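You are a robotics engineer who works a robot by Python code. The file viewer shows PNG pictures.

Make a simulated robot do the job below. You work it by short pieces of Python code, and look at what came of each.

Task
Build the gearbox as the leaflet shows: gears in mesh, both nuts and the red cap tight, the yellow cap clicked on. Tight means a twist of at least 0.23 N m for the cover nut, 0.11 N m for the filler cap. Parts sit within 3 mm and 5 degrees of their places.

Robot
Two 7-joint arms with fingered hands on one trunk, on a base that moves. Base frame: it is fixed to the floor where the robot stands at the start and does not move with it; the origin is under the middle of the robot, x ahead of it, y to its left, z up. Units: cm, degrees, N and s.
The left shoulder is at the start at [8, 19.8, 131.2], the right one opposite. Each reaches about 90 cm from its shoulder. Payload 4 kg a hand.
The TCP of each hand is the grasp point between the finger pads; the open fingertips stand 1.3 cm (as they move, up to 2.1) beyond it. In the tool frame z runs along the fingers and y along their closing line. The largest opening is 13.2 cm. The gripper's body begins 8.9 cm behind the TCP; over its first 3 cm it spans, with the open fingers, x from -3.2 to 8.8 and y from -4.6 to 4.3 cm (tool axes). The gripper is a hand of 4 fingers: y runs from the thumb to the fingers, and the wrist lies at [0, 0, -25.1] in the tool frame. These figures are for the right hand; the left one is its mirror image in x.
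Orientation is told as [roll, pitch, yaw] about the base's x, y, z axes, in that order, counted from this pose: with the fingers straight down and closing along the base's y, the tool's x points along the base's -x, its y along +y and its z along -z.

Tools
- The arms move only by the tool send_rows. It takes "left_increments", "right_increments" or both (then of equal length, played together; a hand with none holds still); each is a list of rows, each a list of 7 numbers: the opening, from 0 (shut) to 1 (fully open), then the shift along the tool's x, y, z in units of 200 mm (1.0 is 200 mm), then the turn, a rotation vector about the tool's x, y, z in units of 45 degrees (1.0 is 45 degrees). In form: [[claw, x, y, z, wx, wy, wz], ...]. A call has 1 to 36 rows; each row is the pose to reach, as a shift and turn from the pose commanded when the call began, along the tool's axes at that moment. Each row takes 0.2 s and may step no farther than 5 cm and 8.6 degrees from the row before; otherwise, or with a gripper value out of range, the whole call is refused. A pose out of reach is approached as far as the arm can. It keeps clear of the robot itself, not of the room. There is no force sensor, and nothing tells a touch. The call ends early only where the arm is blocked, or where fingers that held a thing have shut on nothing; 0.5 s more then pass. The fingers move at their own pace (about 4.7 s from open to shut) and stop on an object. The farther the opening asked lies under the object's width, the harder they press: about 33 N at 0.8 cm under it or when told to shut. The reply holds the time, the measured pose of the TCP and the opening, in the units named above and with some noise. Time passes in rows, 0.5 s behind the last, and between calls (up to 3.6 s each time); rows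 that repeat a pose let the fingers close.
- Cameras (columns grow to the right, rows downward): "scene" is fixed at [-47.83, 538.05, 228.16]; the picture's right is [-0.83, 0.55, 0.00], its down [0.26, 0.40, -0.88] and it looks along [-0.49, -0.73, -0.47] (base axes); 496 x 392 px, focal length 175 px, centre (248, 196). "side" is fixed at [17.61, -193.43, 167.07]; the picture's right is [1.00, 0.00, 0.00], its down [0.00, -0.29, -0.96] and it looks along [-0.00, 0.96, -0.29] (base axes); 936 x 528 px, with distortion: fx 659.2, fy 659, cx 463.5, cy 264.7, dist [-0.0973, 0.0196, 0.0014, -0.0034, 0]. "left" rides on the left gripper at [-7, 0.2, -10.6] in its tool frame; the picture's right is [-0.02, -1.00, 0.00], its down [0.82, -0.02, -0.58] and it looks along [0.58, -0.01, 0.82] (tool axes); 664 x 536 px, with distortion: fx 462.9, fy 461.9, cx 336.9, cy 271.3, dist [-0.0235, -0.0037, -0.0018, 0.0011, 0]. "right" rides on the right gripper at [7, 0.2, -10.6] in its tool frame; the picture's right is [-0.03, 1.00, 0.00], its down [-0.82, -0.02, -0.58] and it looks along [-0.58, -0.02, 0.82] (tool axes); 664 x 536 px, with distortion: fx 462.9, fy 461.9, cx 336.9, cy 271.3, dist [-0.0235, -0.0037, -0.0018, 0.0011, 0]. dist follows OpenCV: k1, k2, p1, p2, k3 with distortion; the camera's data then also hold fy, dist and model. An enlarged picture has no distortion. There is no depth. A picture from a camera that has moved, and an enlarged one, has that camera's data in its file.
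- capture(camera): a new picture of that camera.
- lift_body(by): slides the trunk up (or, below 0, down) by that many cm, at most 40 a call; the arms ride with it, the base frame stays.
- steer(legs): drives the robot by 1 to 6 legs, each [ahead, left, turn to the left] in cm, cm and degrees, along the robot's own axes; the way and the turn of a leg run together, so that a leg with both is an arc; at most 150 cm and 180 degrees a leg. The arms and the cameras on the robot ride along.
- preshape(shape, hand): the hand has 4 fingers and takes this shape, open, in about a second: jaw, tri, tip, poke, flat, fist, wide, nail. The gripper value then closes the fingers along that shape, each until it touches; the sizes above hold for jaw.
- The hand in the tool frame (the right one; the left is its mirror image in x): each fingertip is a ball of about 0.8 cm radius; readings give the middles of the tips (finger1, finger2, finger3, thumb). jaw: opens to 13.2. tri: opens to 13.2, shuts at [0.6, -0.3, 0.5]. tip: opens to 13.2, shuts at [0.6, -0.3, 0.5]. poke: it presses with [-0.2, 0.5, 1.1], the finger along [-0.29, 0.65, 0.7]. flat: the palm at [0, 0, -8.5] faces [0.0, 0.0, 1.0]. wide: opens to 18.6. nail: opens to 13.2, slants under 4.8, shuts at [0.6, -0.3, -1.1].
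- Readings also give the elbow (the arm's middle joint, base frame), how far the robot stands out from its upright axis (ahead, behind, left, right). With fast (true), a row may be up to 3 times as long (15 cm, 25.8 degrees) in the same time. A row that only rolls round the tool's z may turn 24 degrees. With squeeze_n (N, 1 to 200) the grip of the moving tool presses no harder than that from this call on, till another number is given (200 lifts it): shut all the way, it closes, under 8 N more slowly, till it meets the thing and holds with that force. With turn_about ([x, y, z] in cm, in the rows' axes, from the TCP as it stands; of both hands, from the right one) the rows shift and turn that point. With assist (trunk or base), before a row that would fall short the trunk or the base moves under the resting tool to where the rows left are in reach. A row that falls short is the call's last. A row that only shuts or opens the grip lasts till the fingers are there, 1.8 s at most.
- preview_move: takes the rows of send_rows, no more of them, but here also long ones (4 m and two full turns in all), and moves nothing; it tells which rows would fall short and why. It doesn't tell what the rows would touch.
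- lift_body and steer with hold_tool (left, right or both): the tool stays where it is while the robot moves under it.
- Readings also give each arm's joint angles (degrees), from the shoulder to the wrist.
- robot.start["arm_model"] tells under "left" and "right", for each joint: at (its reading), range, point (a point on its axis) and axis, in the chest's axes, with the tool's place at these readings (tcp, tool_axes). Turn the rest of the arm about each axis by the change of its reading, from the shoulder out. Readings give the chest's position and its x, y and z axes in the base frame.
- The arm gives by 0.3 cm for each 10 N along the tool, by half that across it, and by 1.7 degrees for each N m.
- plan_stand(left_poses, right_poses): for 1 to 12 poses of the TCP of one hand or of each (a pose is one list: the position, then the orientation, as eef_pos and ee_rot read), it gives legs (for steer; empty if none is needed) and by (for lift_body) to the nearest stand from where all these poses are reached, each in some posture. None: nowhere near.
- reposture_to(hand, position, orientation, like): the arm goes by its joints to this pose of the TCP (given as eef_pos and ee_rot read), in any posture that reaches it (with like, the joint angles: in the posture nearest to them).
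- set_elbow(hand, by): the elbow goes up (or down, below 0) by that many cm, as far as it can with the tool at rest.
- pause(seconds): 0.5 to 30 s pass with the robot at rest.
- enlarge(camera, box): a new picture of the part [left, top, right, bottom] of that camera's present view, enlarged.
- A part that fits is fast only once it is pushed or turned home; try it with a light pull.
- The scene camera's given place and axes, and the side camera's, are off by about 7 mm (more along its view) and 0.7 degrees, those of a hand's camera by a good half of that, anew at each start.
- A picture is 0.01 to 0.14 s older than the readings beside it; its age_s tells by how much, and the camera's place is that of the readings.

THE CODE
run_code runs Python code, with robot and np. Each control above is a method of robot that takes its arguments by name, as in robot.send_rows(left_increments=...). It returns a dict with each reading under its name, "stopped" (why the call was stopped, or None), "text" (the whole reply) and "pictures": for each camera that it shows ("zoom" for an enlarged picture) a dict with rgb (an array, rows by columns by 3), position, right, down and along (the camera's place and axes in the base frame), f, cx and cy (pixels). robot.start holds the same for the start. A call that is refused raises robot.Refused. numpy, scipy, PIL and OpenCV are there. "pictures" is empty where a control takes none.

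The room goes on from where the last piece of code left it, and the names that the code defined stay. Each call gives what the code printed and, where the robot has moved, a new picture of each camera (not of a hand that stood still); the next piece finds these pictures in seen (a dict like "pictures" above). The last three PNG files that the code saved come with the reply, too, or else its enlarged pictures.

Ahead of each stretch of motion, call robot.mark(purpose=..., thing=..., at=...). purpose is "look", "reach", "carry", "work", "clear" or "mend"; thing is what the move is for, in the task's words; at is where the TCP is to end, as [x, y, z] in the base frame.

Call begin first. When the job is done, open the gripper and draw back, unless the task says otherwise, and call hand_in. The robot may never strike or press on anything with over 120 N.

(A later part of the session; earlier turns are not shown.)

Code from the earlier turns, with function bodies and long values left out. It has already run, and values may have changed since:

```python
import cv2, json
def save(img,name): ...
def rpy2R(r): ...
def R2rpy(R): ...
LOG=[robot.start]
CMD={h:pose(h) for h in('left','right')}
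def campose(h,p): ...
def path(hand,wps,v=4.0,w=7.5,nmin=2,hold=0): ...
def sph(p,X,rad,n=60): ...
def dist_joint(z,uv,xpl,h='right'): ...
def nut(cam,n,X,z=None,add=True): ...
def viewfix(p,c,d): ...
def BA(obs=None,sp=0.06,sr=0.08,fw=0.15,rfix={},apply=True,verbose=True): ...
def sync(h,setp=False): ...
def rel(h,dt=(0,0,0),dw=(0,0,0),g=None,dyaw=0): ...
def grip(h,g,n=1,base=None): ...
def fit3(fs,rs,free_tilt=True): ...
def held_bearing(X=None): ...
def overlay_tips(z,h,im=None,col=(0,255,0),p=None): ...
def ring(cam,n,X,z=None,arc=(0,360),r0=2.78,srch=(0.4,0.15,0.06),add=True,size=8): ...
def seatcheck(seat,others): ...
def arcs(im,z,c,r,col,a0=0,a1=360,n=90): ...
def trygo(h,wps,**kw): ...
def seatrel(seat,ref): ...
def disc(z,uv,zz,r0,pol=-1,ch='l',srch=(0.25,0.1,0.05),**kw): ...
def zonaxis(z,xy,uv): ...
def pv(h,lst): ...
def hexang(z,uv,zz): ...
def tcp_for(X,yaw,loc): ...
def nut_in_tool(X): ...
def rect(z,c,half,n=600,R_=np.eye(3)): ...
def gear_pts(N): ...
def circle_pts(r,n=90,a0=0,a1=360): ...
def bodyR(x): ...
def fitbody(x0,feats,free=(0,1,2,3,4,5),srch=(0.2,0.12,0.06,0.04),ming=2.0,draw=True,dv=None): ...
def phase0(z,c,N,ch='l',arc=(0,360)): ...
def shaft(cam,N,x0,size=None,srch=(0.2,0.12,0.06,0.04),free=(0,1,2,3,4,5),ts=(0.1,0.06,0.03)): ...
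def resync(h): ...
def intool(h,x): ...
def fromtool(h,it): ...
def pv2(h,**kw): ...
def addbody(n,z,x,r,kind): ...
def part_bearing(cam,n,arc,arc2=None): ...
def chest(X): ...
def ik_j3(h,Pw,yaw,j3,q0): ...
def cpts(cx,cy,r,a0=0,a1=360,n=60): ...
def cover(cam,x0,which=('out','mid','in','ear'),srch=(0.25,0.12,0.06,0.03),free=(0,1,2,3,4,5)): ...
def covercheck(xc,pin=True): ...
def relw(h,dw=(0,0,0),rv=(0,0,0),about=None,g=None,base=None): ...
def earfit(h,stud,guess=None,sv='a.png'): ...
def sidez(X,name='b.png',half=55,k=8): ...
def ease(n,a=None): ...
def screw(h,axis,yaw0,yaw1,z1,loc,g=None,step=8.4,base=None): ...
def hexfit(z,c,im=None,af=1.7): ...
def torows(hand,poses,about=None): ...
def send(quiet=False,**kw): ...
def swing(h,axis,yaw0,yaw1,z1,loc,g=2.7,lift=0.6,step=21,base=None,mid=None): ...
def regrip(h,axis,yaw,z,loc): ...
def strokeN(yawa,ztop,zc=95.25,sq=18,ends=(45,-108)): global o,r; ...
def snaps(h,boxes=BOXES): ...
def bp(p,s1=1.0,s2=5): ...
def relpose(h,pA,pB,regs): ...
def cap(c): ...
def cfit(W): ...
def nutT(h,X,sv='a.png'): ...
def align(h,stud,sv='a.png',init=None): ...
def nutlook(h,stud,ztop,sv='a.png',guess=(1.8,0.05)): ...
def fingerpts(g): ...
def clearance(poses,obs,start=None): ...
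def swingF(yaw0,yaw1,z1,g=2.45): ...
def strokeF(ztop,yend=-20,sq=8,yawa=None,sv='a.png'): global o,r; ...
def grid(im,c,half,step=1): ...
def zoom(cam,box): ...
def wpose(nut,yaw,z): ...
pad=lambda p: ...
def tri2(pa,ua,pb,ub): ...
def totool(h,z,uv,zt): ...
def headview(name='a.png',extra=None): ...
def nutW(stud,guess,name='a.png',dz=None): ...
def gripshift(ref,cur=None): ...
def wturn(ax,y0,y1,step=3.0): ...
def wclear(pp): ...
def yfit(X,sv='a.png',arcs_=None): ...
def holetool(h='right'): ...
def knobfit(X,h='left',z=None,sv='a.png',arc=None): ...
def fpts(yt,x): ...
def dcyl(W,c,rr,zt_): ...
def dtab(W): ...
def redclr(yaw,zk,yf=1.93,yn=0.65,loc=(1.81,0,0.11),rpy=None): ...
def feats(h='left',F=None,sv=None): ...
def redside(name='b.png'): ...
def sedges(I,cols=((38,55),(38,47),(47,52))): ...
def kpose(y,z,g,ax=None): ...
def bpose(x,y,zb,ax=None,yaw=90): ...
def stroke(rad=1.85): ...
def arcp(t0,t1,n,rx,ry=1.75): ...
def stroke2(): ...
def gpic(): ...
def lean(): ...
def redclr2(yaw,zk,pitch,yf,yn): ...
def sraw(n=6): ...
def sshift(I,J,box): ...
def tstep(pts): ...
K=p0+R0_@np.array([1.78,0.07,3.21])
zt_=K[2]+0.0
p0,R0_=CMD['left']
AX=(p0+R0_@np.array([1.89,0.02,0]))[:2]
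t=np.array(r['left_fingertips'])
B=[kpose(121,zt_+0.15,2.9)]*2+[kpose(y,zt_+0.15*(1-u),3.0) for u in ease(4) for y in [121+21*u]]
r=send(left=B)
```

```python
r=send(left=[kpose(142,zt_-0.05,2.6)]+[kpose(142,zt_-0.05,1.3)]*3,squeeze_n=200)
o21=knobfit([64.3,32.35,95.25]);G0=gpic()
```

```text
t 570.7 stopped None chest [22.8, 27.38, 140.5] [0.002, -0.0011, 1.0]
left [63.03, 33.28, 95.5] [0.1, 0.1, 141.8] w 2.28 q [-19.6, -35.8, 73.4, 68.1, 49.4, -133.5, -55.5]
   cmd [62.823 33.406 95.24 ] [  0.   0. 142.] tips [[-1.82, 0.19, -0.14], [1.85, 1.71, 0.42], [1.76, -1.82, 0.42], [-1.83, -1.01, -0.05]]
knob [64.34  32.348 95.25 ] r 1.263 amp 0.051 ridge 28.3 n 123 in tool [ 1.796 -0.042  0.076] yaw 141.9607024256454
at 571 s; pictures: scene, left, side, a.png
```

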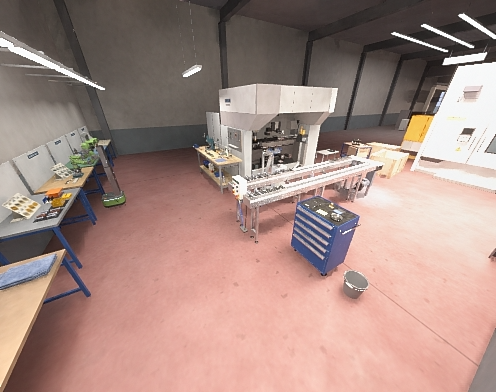

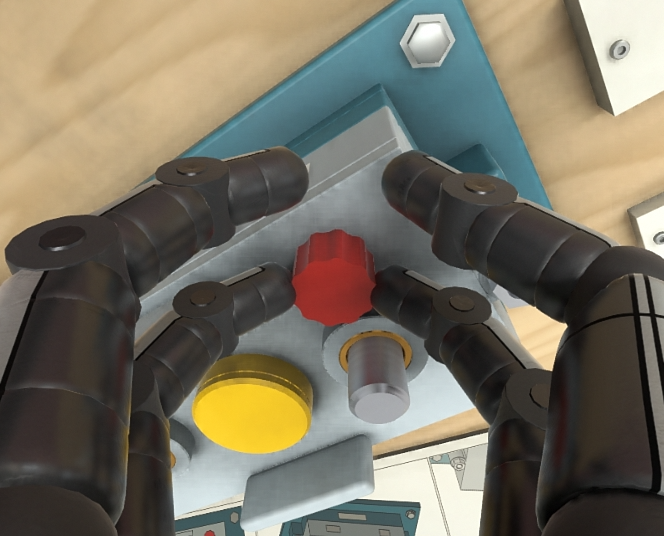

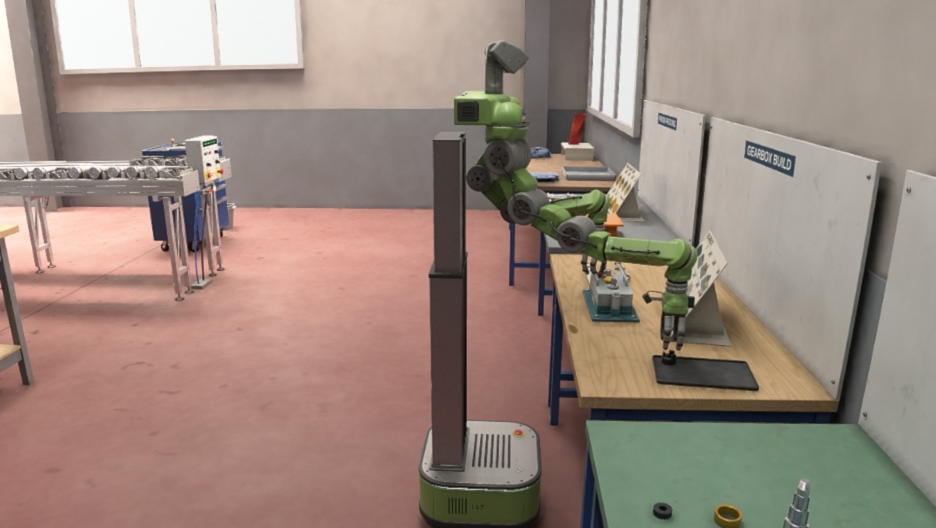

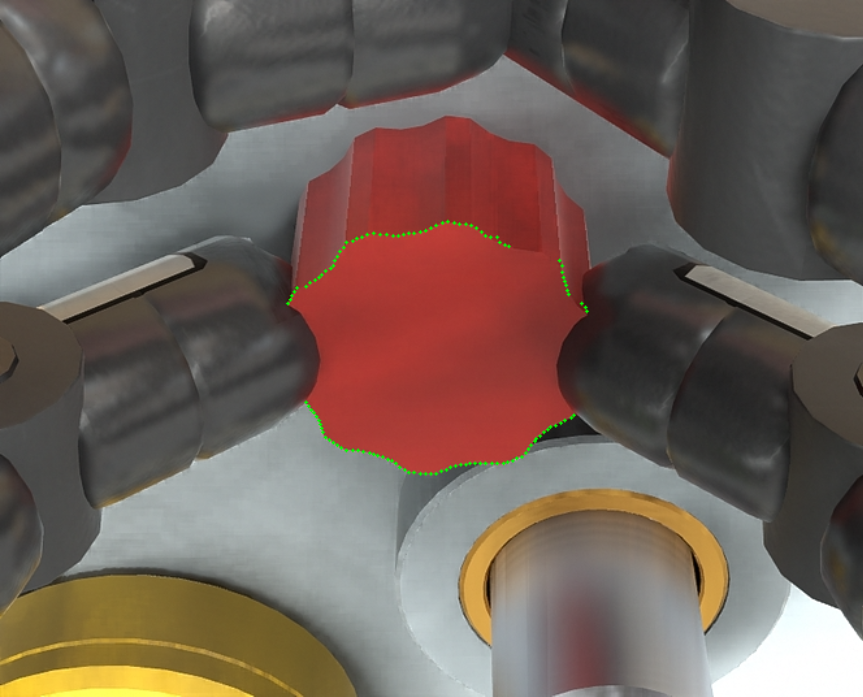

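```python
o22=knobfit([64.3,32.35,95.25]);p=cap('left');save(p['rgb'],'b.png')
rr_=robot.capture(camera='left');print(rr_['text'][:900]);print(LOG[-1]['text'][:700])
```

```text
knob [64.276 32.403 95.25 ] r 1.249 amp 0.052 ridge 28.2 n 133 in tool [ 1.719 -0.038  0.065] yaw 141.9817318883438
taken
time_s: 570.7
left_eef_pos: [63.03, 33.28, 95.5]
left_ee_rot: [0.1, 0.1, 141.8]
left_width: 2.28
left_shape: jaw
left_fingertips: [[-1.82, 0.19, -0.14], [1.85, 1.71, 0.42], [1.76, -1.82, 0.42], [-1.83, -1.01, -0.05]]
left_joint angles: [-19.6, -35.8, 73.4, 68.1, 49.4, -133.5, -55.5]
left_elbow: [34.75, 45.62, 115.96]
right_eef_pos: [75.21, -21.91, 92.17]
right_ee_rot: [0.1, 0.1, -10.5]
right_width: 4.31
right_shape: jaw
right_fingertips: [[1.82, 3.09, 0.56], [-1.76, 3.08, 0.63], [-1.72, -3.07, 0.62], [1.75, -3.13, 0.62]]
right_joint angles: [28.9, 27.2, 29.2, 36.9, 142.4, 114.3, 30.2]
right_elbow: [49.03, -5.5, 119.37]
left joints allow a turn about the tool's z of: [140.0, -230.0]
trunk tra
at 574 s; pictures: a.png, b.png
```

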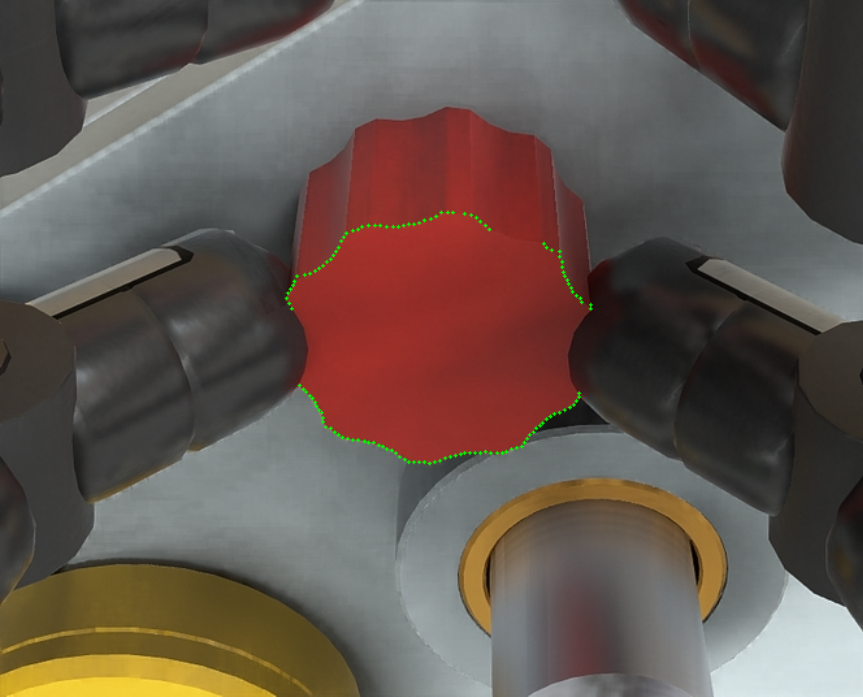

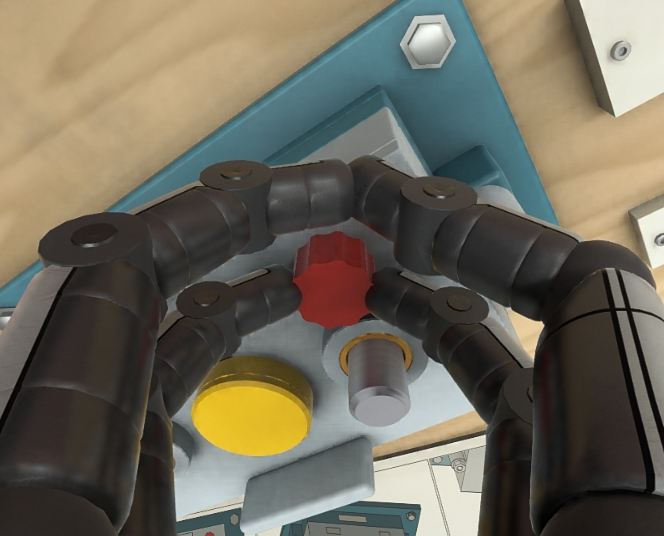

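```python
B=[]
for u in ease(18):
    y=142-22*u;B.append(kpose(y,zt_-0.05,1.3,AX+(rpy2R([0,0,y])@np.array([-0.2*min(1,0.3+u),0,0]))[:2]))
r=send(left=B)
o23=knobfit([64.3,32.35,95.25]);print(lean())
```

```text
t 579.9 stopped None chest [22.71, 27.48, 140.58] [0.0018, -0.0005, 1.0]
left [63.11, 34.0, 95.34] [0.2, -0.1, 120.5] w 2.44 q [-18.3, -33.8, 70.2, 70.4, 51.0, -135.9, -76.6]
   cmd [63.248 34.03  95.24 ] [  0.   0. 120.] tips [[-1.8, 0.72, 0.1], [1.77, 1.79, 0.5], [1.85, -1.74, 0.5], [-1.79, -1.47, 0.22]]
knob [64.331 32.137 95.25 ] r 1.273 amp 0.052 ridge 26.8 n 142 in tool [2.263 0.021 0.137] yaw 120.43141130064907
[-0.2  3.2]
at 580 s; pictures: scene, left, side, a.png
```

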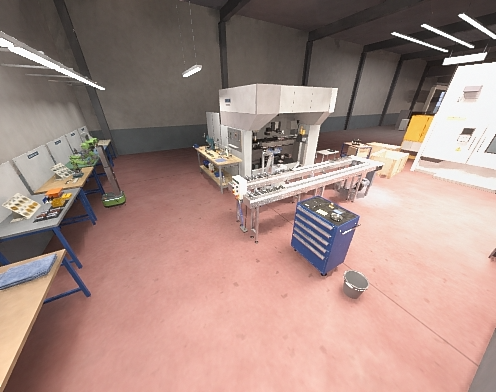

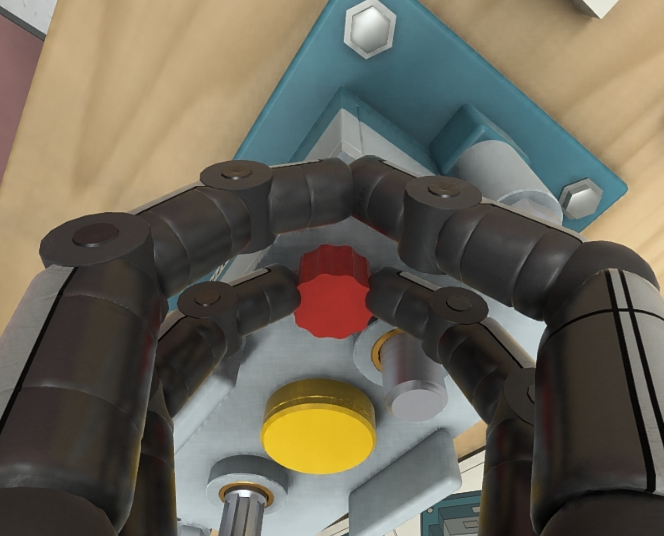

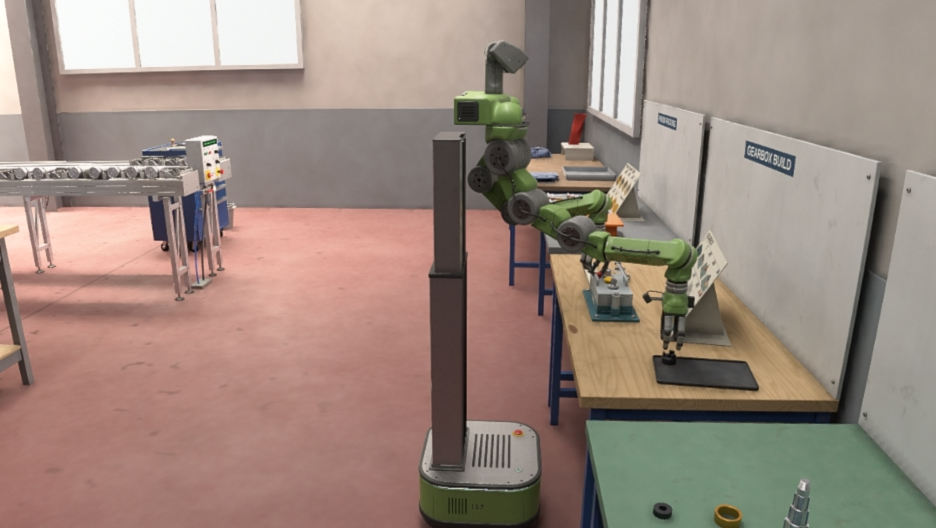

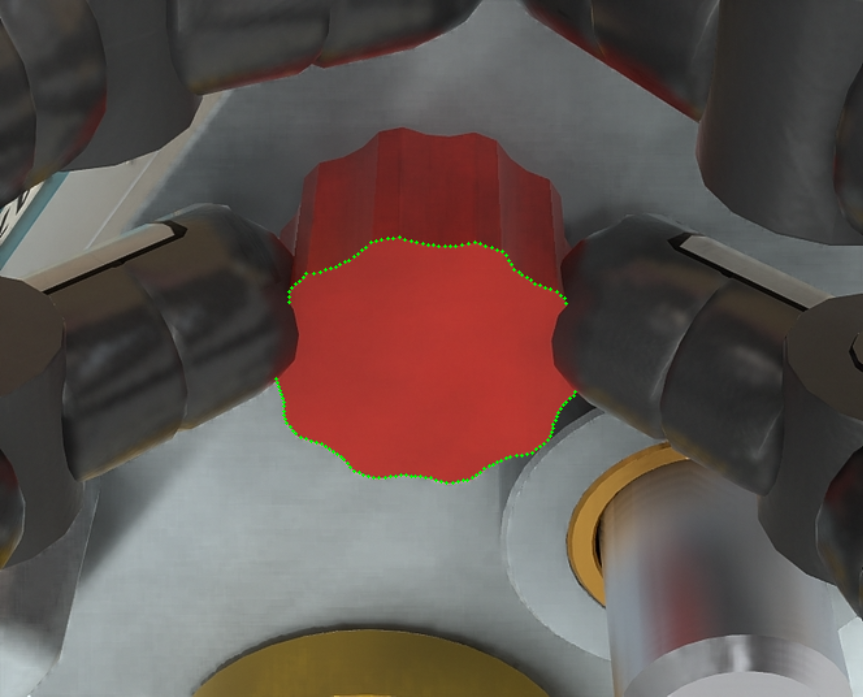

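```python
def lp():
    p=cap('left');p['cam']='left';return p
LA=[];LL=[]
for i in range(4): LA.append(lp());LL.append(lean())
print([np.round(R2rpy(campose('left',p)[1]),2) for p in LA],LL)
r=send(left=grip('left',2.9,2),squeeze_n=20)
LB=[lp() for i in range(2)];L2=lean();print([np.round(R2rpy(campose('left',p)[1]),2) for p in LB],L2)
regs=[([(60,20),(280,20),(215,140),(60,180)],85.15),([(430,10),(560,10),(650,60),(650,160),(610,150)],85.15),([(330,5),(400,5),(400,55),(330,55)],86.2),([(550,160),(620,160),(620,215),(560,215)],86.2),([(265,400),(440,400),(470,470),(380,520),(265,520)],95.2)]
for p in LA:
    x,sd,rms=relpose('left',p,LB[-1],regs);print(x,sd[3:],round(rms,2))
o24=knobfit([64.3,32.35,95.25])
```

```text
[array([  0.27,  -0.3 , 120.28]), array([  0.26,  -0.31, 120.29]), array([  0.25,  -0.31, 120.29]), array([  0.24,  -0.28, 120.28])] [array([0.3, 5.9]), array([0.4, 6.1]), array([0.6, 5.4]), array([0.3, 5. ])]
t 583.6 stopped None chest [22.67, 27.37, 140.53] [0.0022, -0.0014, 1.0]
left [63.22, 33.85, 95.24] [0.1, -0.1, 120.1] w 3.03 q [-18.4, -33.7, 70.1, 70.4, 51.1, -135.9, -76.8]
   cmd [63.248 34.03  95.24 ] [  0.   0. 120.] tips [[-1.81, 2.45, 0.6], [1.74, 2.38, 0.54], [1.83, -2.29, 0.61], [-1.78, -2.43, 0.48]]
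[array([  0.32,  -0.21, 120.16]), array([  0.32,  -0.21, 120.16])] [ 2.8 -6.2]
[ 0.083 -0.241  0.01  -0.023  0.014 -0.059] [0.027 0.021 0.014] 0.58
[ 0.088 -0.249  0.022 -0.018  0.015 -0.072] [0.027 0.021 0.014] 0.56
[ 0.086 -0.247  0.021 -0.013  0.018 -0.08 ] [0.028 0.021 0.014] 0.57
[ 0.084 -0.241  0.005 -0.04   0.025 -0.085] [0.029 0.022 0.015] 0.59
knob [64.243 32.428 95.25 ] r 1.256 amp 0.052 ridge 26.9 n 176 in tool [ 1.969 -0.075 -0.065] yaw 120.16095264868149
at 584 s; pictures: scene, left, side, a.png
```

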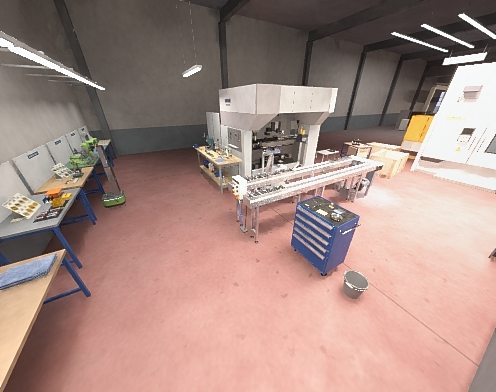

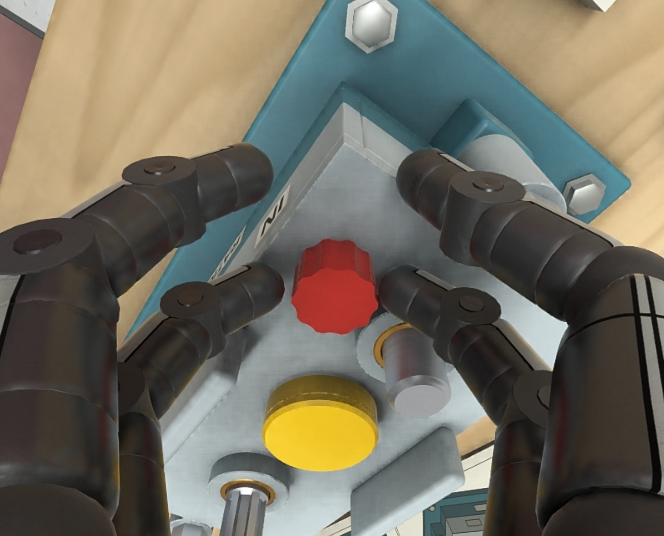

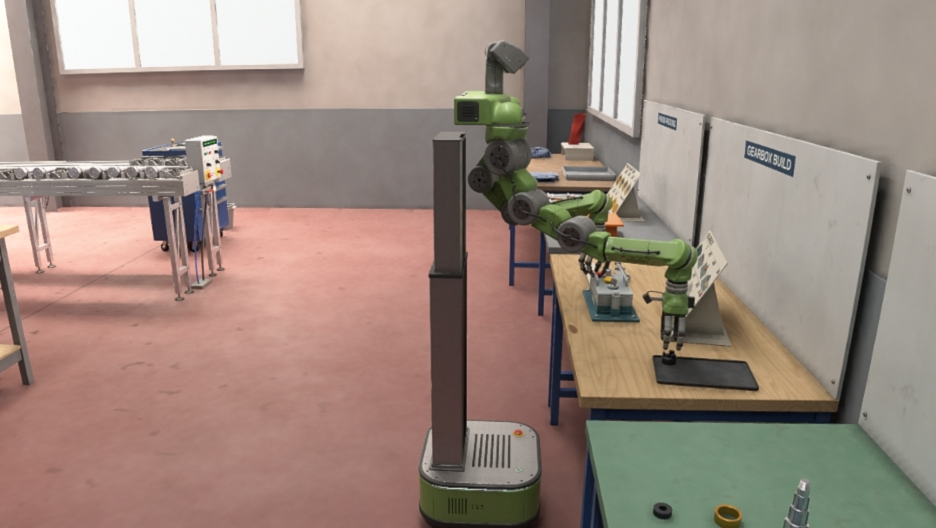

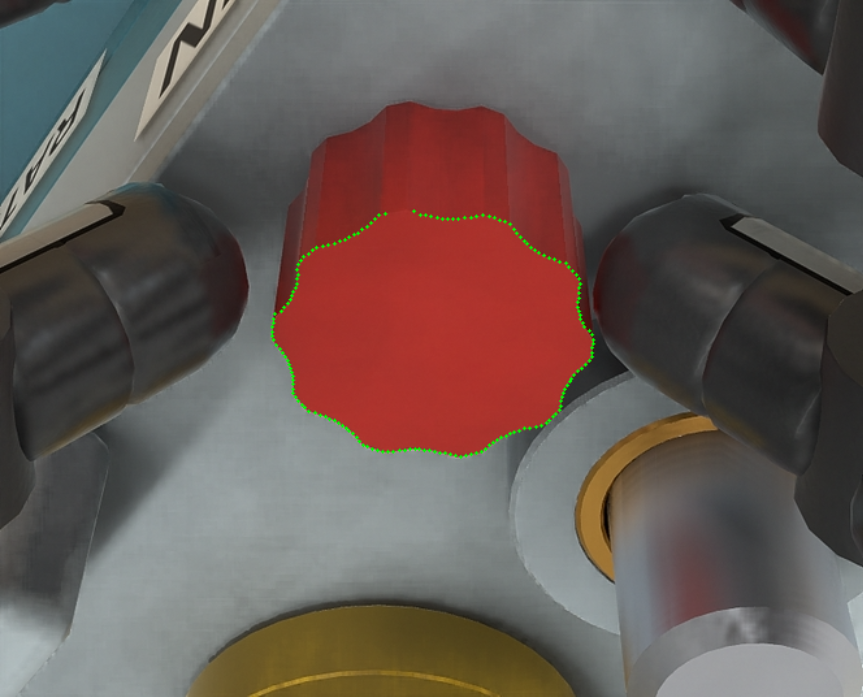

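```python
p0,R0_=CMD['left'];AXe=(p0+R0_@np.array([1.94,-0.07,0]))[:2];print(AX,AXe)
B=[kpose(y,zt_+0.12*np.sin(np.pi*u),2.9,AX) for u in ease(4) for y in [120+20.5*u]]
r=send(left=B+[kpose(140.5,zt_,0)]*3,squeeze_n=14)
def chat(n=8,sv='b.png'):
    ims=[lp()['rgb'][130:350,200:470] for _ in range(n)];save(np.vstack([np.hstack(ims[:n//2]),np.hstack(ims[n//2:])]),sv)
    g=[cv2.GaussianBlur(i.astype(float),(0,0),2) for i in ims];return np.round([np.abs(a_-b_).mean() for a_,b_ in zip(g,g[1:])],1)
print(chat());o25=knobfit([64.3,32.35,95.25])
```

```text
[64.247 32.28 ] [64.279 32.385]
t 590.5 stopped None chest [22.79, 27.43, 140.68] [0.0022, -0.001, 1.0]
left [62.8, 33.34, 95.43] [0.0, -0.1, 140.6] w 0.81 q [-19.7, -35.4, 72.6, 68.5, 49.4, -133.7, -56.6]
   cmd [62.853 33.443 95.29 ] [  0.    0.  140.5] tips [[-1.78, 0.65, 0.43], [1.82, 1.75, 0.57], [1.78, -1.98, 0.5], [-1.8, -0.71, 0.49]]
[ 5.9 12.4  5.8  4.6  5.7  2.7  3.6]
knob [64.269 32.306 95.25 ] r 1.264 amp 0.052 ridge 27.1 n 157 in tool [ 1.894 -0.054  0.019] yaw 140.573807354493
at 591 s; pictures: scene, left, side, b.png, a.png
```

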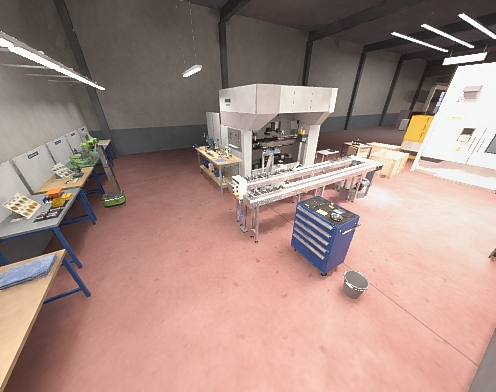

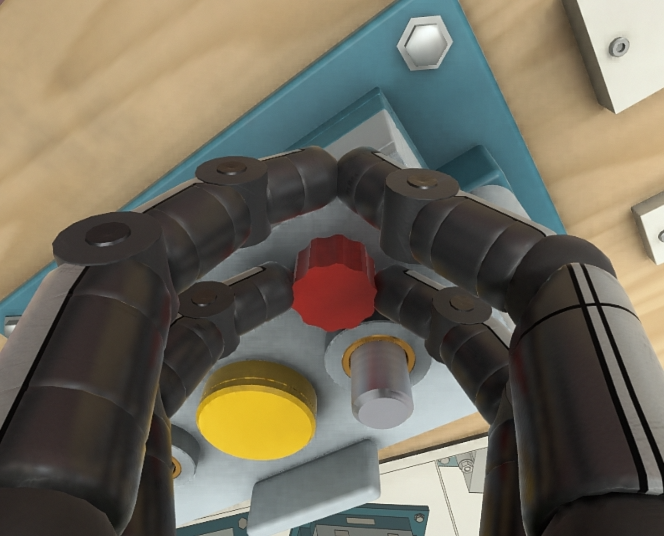

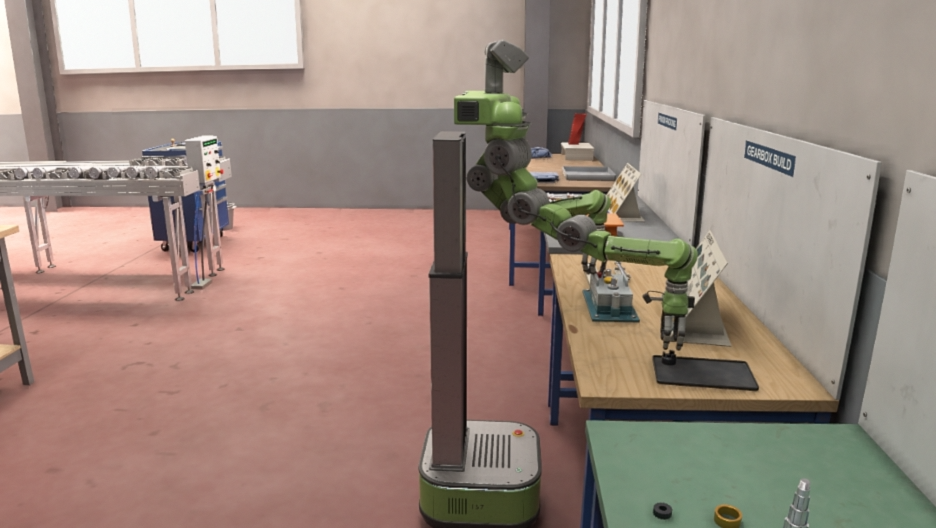

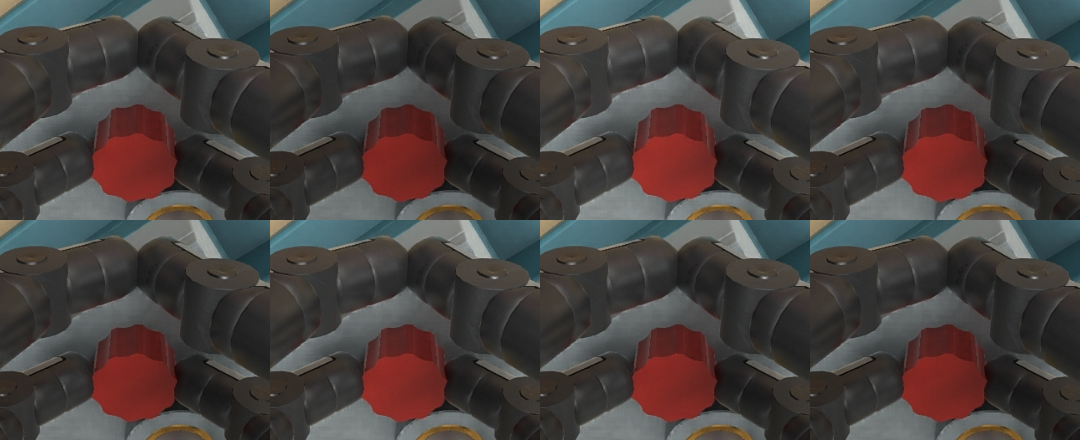

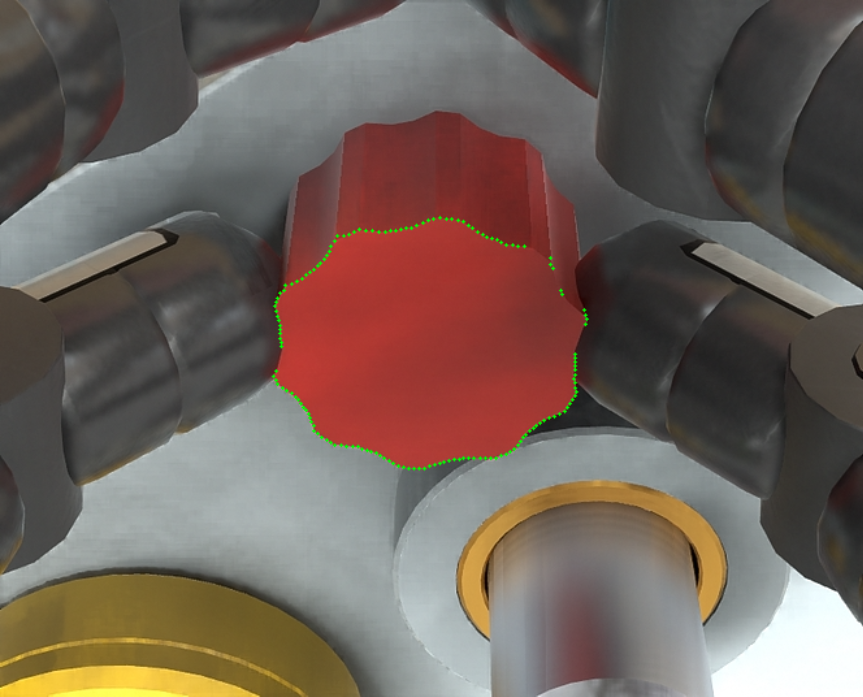

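```python
G0=gpic();LA=lp();print(R2rpy(campose('left',LA)[1]))
r=send(left=[kpose(y,zt_,0) for y in (140.3,139.9,139.3,138.5,137.5,136.5)],squeeze_n=19)
print(chat());o25=knobfit([64.3,32.35,95.25]);print(lean());print([np.round(R2rpy(campose('left',lp())[1])[2],2) for _ in range(5)])
```

```text
[  0.121  -0.13  140.574]
t 594.6 stopped None chest [22.78, 27.42, 140.68] [0.0021, -0.001, 1.0]
left [63.1, 33.44, 95.4] [-0.1, -0.1, 136.6] w 0.83 q [-19.4, -34.8, 72.1, 68.5, 49.9, -134.4, -60.5]
   cmd [62.937 33.537 95.29 ] [  0.    0.  136.5] tips [[-1.78, 0.65, 0.43], [1.82, 1.75, 0.57], [1.78, -1.98, 0.5], [-1.8, -0.71, 0.49]]
[2.7 7.2 0.6 8.8 2.6 6.3 8.7]
knob [64.308 32.299 95.25 ] r 1.262 amp 0.053 ridge 26.9 n 172 in tool [ 1.838 -0.003  0.085] yaw 136.4346143589247
[-0.8 -1.3]
[np.float64(136.44), np.float64(136.44), np.float64(136.44), np.float64(136.44), np.float64(136.44)]
at 596 s; pictures: scene, left, side, b.png, a.png
```

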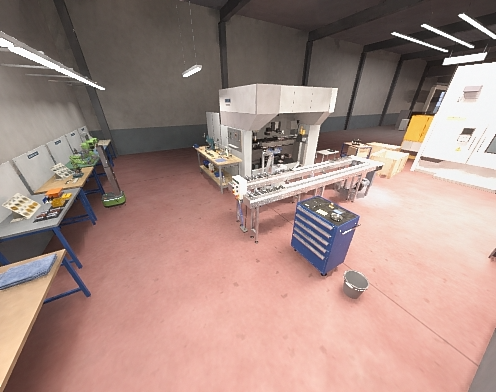

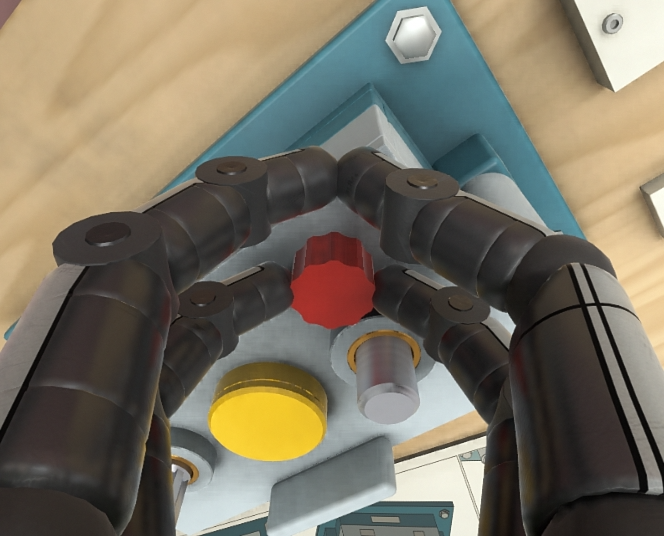

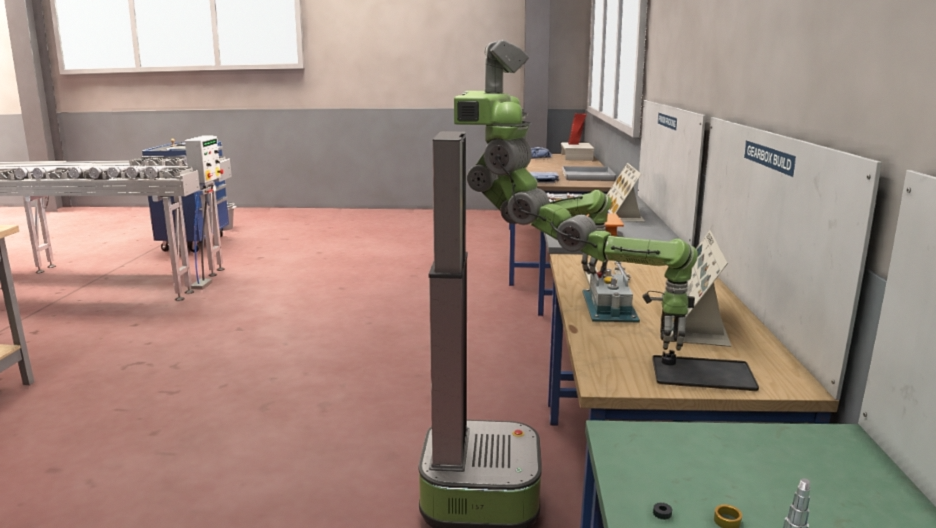

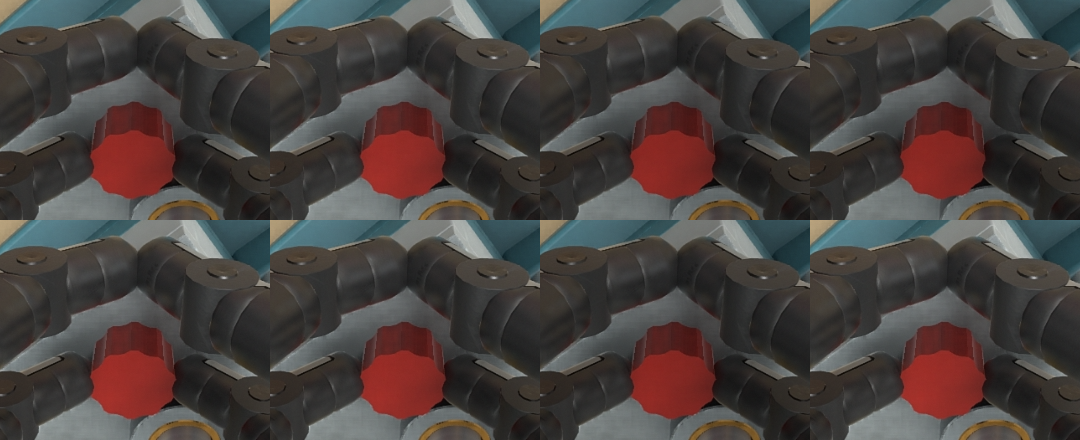

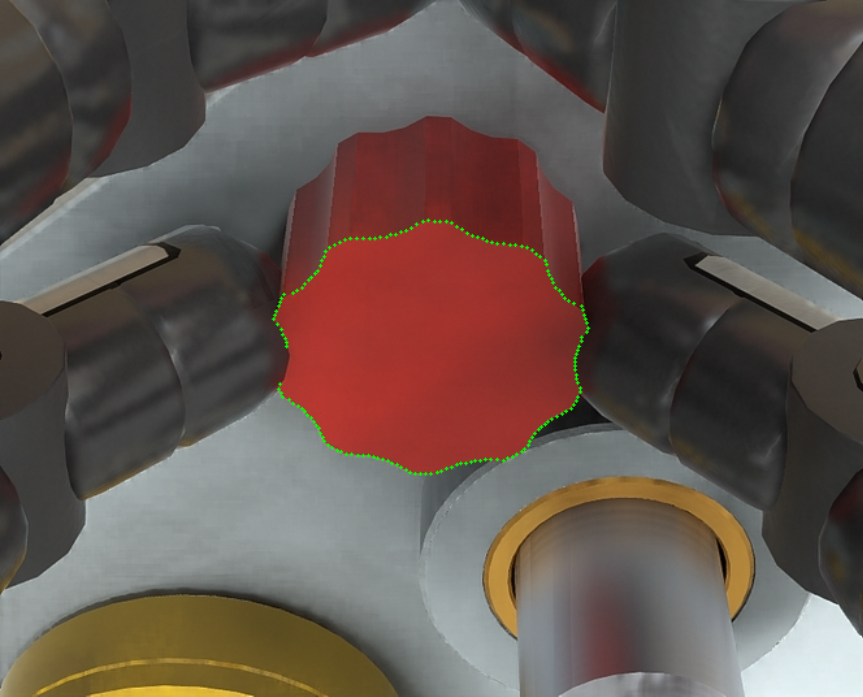

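```python
r=send(left=[kpose(136.5,zt_,0)]*3,squeeze_n=23)
print(chat());o25=knobfit([64.3,32.35,95.25]);print(lean())
```

```text
t 598.3 stopped None chest [22.78, 27.42, 140.68] [0.0021, -0.001, 1.0]
left [63.11, 33.45, 95.4] [-0.1, -0.1, 136.6] w 0.83 q [-19.4, -34.8, 72.1, 68.6, 49.9, -134.4, -60.5]
   cmd [62.937 33.537 95.29 ] [  0.    0.  136.5] tips [[-1.78, 0.65, 0.43], [1.82, 1.75, 0.57], [1.78, -1.98, 0.5], [-1.8, -0.71, 0.49]]
[0.2 0.3 1.1 2.3 3.1 0.6 0.5]
knob [64.311 32.299 95.25 ] r 1.262 amp 0.053 ridge 27.0 n 171 in tool [ 1.841 -0.002  0.084] yaw 136.44379630947617
[-0.6 -1.1]
at 599 s; pictures: scene, side, b.png, a.png
```

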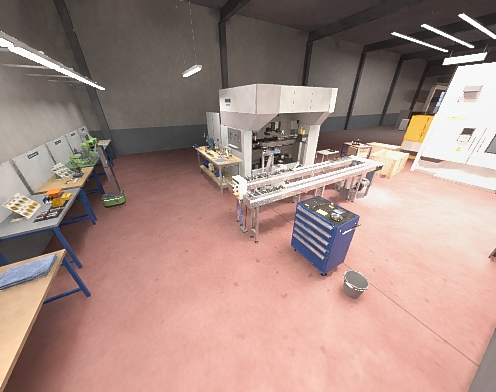

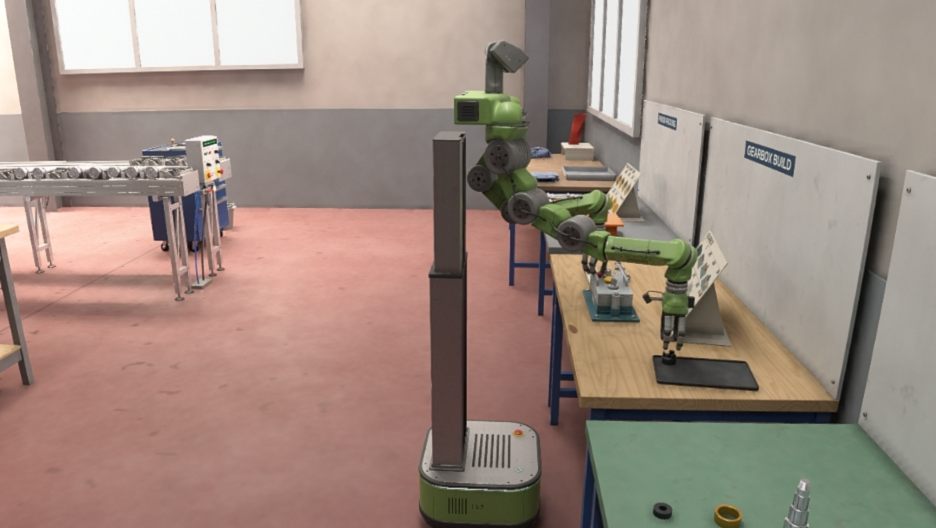

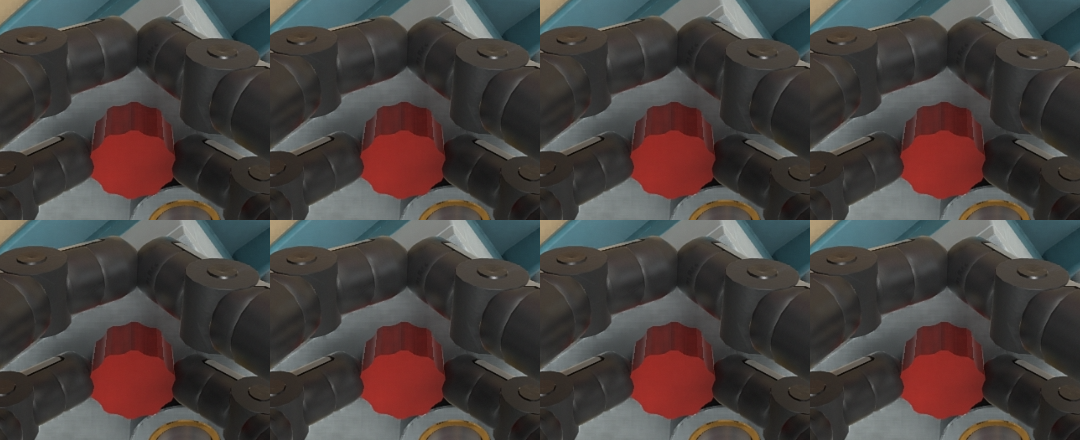

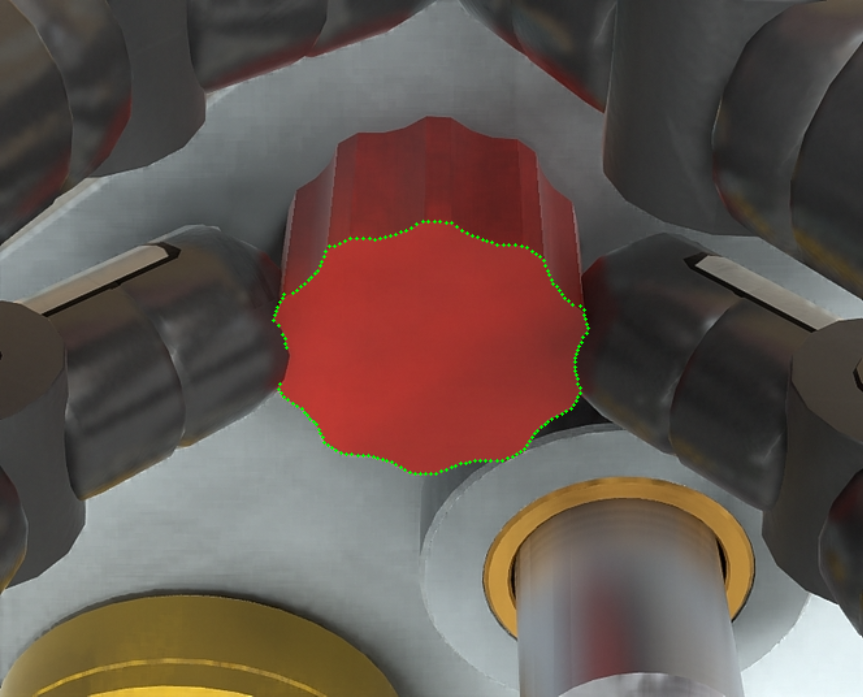

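```python
last={}
for i,r_ in enumerate(LOG):
    for h in('left','right'):
        t=np.array(r_[h+'_fingertips']);key=(r_[h+'_shape'],tuple(np.round(t[:,1]/0.5)))
        gaps=(t[0,1]-t[3,1]-1.6,t[1,1]-t[2,1]-1.6)
        if last.get(h)!=key and (r_[h+'_shape']!='jaw' or abs(gaps[0]-gaps[1])>0.6): print(i,r_['time_s'],h,r_[h+'_shape'],r_[h+'_width'],t.tolist())
        last[h]=key
```

```text
22 60.6 left tri 13.17 [[-1.72, 7.43, 0.48], [1.8, 7.37, 0.48], [1.85, -7.43, 0.49], [-1.76, -7.37, 0.49]]
23 65.1 left tri 5.39 [[-1.76, 3.48, 0.55], [1.79, 3.5, 0.45], [1.8, -3.51, 0.46], [-1.72, -3.45, 0.61]]
25 71.3 right jaw 0.44 [[1.87, 0.67, 0.42], [-1.82, 1.53, 0.43], [-1.79, -1.4, 0.48], [1.81, -0.7, 0.49]]
31 82.9 left jaw 7.27 [[-1.77, 4.29, 0.55], [1.81, 4.59, 0.53], [1.81, -4.73, 0.56], [-1.89, -4.28, 0.52]]
53 127.8 left jaw 1.29 [[-1.86, 1.43, 0.39], [1.81, 0.4, 0.52], [1.74, -0.52, 0.37], [-1.88, -1.54, 0.31]]
71 168.0 right jaw 0.54 [[1.81, 0.58, 0.45], [-1.81, 1.24, 0.48], [-1.75, -1.5, 0.5], [1.76, -0.68, 0.41]]
72 173.6 right jaw 0.52 [[1.81, 0.58, 0.45], [-1.78, 1.49, 0.56], [-1.73, -1.4, 0.5], [1.76, -0.68, 0.41]]
74 184.9 right jaw 1.02 [[1.85, 0.44, 0.29], [-1.77, 1.38, 0.48], [-1.8, -1.42, 0.55], [1.75, -0.9, 0.34]]
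77 201.0 right jaw 0.62 [[1.88, 0.64, 0.43], [-1.86, 1.39, 0.62], [-1.77, -1.51, 0.49], [1.83, -0.66, 0.43]]
80 217.2 right jaw 0.68 [[1.83, 0.42, 0.4], [-1.76, 1.45, 0.47], [-1.86, -1.61, 0.47], [1.83, -0.85, 0.46]]
83 231.2 right jaw 0.98 [[1.79, 0.59, 0.15], [-1.8, 0.9, 0.25], [-1.76, -1.08, 0.28], [1.84, -0.57, 0.2]]
85 242.4 right jaw 1.06 [[1.78, 0.52, 0.29], [-1.76, 1.12, 0.27], [-1.76, -1.14, 0.24], [1.77, -0.73, 0.28]]
87 249.2 right jaw 1.31 [[1.79, 0.38, 0.13], [-1.76, 1.12, 0.27], [-1.85, -1.12, 0.23], [1.8, -0.67, 0.07]]
90 254.7 right jaw 1.53 [[1.86, 0.49, 0.1], [-1.76, 1.12, 0.27], [-1.8, -1.07, 0.16], [1.75, -0.62, -0.02]]
93 260.1 right jaw 1.58 [[1.78, 0.46, 0.04], [-1.75, 1.13, 0.32], [-1.79, -1.07, 0.22], [1.83, -0.7, 0.13]]
98 273.5 right jaw 0.65 [[1.85, 0.8, 0.32], [-1.76, 0.66, 0.45], [-1.88, -0.44, 0.43], [1.72, -1.23, 0.39]]
100 277.8 right jaw 0.81 [[1.79, 1.55, 0.55], [-1.86, 0.72, 0.5], [-1.78, -0.6, 0.46], [1.72, -1.37, 0.52]]
104 286.2 right jaw 0.73 [[1.77, 1.54, 0.44], [-1.86, 0.72, 0.5], [-1.78, -0.6, 0.46], [1.77, -1.21, 0.54]]
105 292.4 right jaw 0.74 [[1.77, 1.54, 0.44], [-1.86, 0.72, 0.5], [-1.78, -0.6, 0.46], [1.75, -1.29, 0.45]]
107 303.5 right jaw 0.82 [[1.73, 1.67, 0.42], [-1.83, 0.46, 0.41], [-1.81, -0.57, 0.41], [1.8, -1.21, 0.51]]
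109 314.7 right jaw 0.65 [[1.79, 1.61, 0.48], [-1.79, 0.43, 0.47], [-1.76, -0.73, 0.47], [1.95, -1.29, 0.54]]
111 325.7 right jaw 0.7 [[1.8, 1.53, 0.46], [-1.83, 0.38, 0.49], [-1.78, -0.67, 0.52], [1.81, -1.21, 0.47]]
113 336.5 right jaw 0.62 [[1.79, 1.63, 0.48], [-1.85, 0.61, 0.37], [-1.8, -0.63, 0.46], [1.76, -1.17, 0.53]]
115 347.5 right jaw 0.69 [[1.8, 1.54, 0.58], [-1.77, 0.5, 0.4], [-1.8, -0.57, 0.35], [1.74, -1.28, 0.38]]
117 358.5 right jaw 0.88 [[1.81, 1.54, 0.44], [-1.79, 0.62, 0.33], [-1.77, -0.47, 0.32], [1.84, -1.2, 0.54]]
119 369.0 right jaw 0.69 [[1.76, 1.51, 0.47], [-1.82, 0.49, 0.4], [-1.85, -0.64, 0.43], [1.81, -1.07, 0.5]]
168 467.4 left jaw 0.62 [[-1.77, 0.71, 0.53], [1.72, 1.91, 0.33], [1.83, -1.95, 0.53], [-1.81, -0.54, 0.51]]
175 508.1 left jaw 0.74 [[-1.85, 0.76, 0.4], [1.8, 1.93, 0.5], [1.76, -1.87, 0.48], [-1.84, -0.61, 0.56]]
184 545.7 left jaw 8.34 [[-1.82, 4.75, 0.62], [1.79, 5.52, 0.56], [1.73, -4.73, 0.49], [-1.74, -4.77, 0.62]]
186 547.5 left jaw 7.37 [[-1.82, 4.75, 0.62], [1.81, 2.29, 0.21], [1.73, -4.73, 0.49], [-1.81, -4.81, 0.62]]
189 558.0 left jaw 2.27 [[-1.83, 0.25, -0.18], [1.77, 1.68, 0.42], [1.87, -1.8, 0.39], [-1.77, -0.9, 0.04]]
190 560.2 left jaw 2.52 [[-1.82, 0.95, 0.09], [1.8, 1.85, 0.35], [1.87, -1.68, 0.43], [-1.77, -1.39, 0.16]]
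192 570.7 left jaw 2.28 [[-1.82, 0.19, -0.14], [1.85, 1.71, 0.42], [1.76, -1.82, 0.42], [-1.83, -1.01, -0.05]]
193 579.9 left jaw 2.44 [[-1.8, 0.72, 0.1], [1.77, 1.79, 0.5], [1.85, -1.74, 0.5], [-1.79, -1.47, 0.22]]
195 590.5 left jaw 0.81 [[-1.78, 0.65, 0.43], [1.82, 1.75, 0.57], [1.78, -1.98, 0.5], [-1.8, -0.71, 0.49]]
at 599 s; pictures: none, as the robot has not moved
```

```python
r=send(left=[kpose(y,zt_,0) for y in 136.5-12.5*ease(4)],squeeze_n=200)
print(chat());o25=knobfit([64.3,32.35,95.25]);print(lean());print([np.round(R2rpy(campose('left',lp())[1])[2],2) for _ in range(5)])
```

```text
t 602.4 stopped None chest [22.8, 27.32, 140.62] [0.0022, -0.0016, 1.0]
left [63.37, 33.64, 95.36] [0.1, 0.0, 124.0] w 0.84 q [-18.6, -33.3, 70.0, 69.8, 50.8, -135.4, -73.0]
   cmd [63.24  33.791 95.29 ] [  0.   0. 124.] tips [[-1.78, 0.65, 0.43], [1.75, 1.89, 0.44], [1.78, -1.98, 0.5], [-1.8, -0.71, 0.49]]
[5.8 2.8 1.4 2.8 0.7 1.9 1.4]
knob [64.344 32.302 95.25 ] r 1.264 amp 0.051 ridge 26.7 n 169 in tool [1.75  0.047 0.062] yaw 124.00725617415324
[ 0.4 -4.2]
[np.float64(124.02), np.float64(124.02), np.float64(124.02), np.float64(124.02), np.float64(124.02)]
at 603 s; pictures: scene, left, side, b.png, a.png
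```

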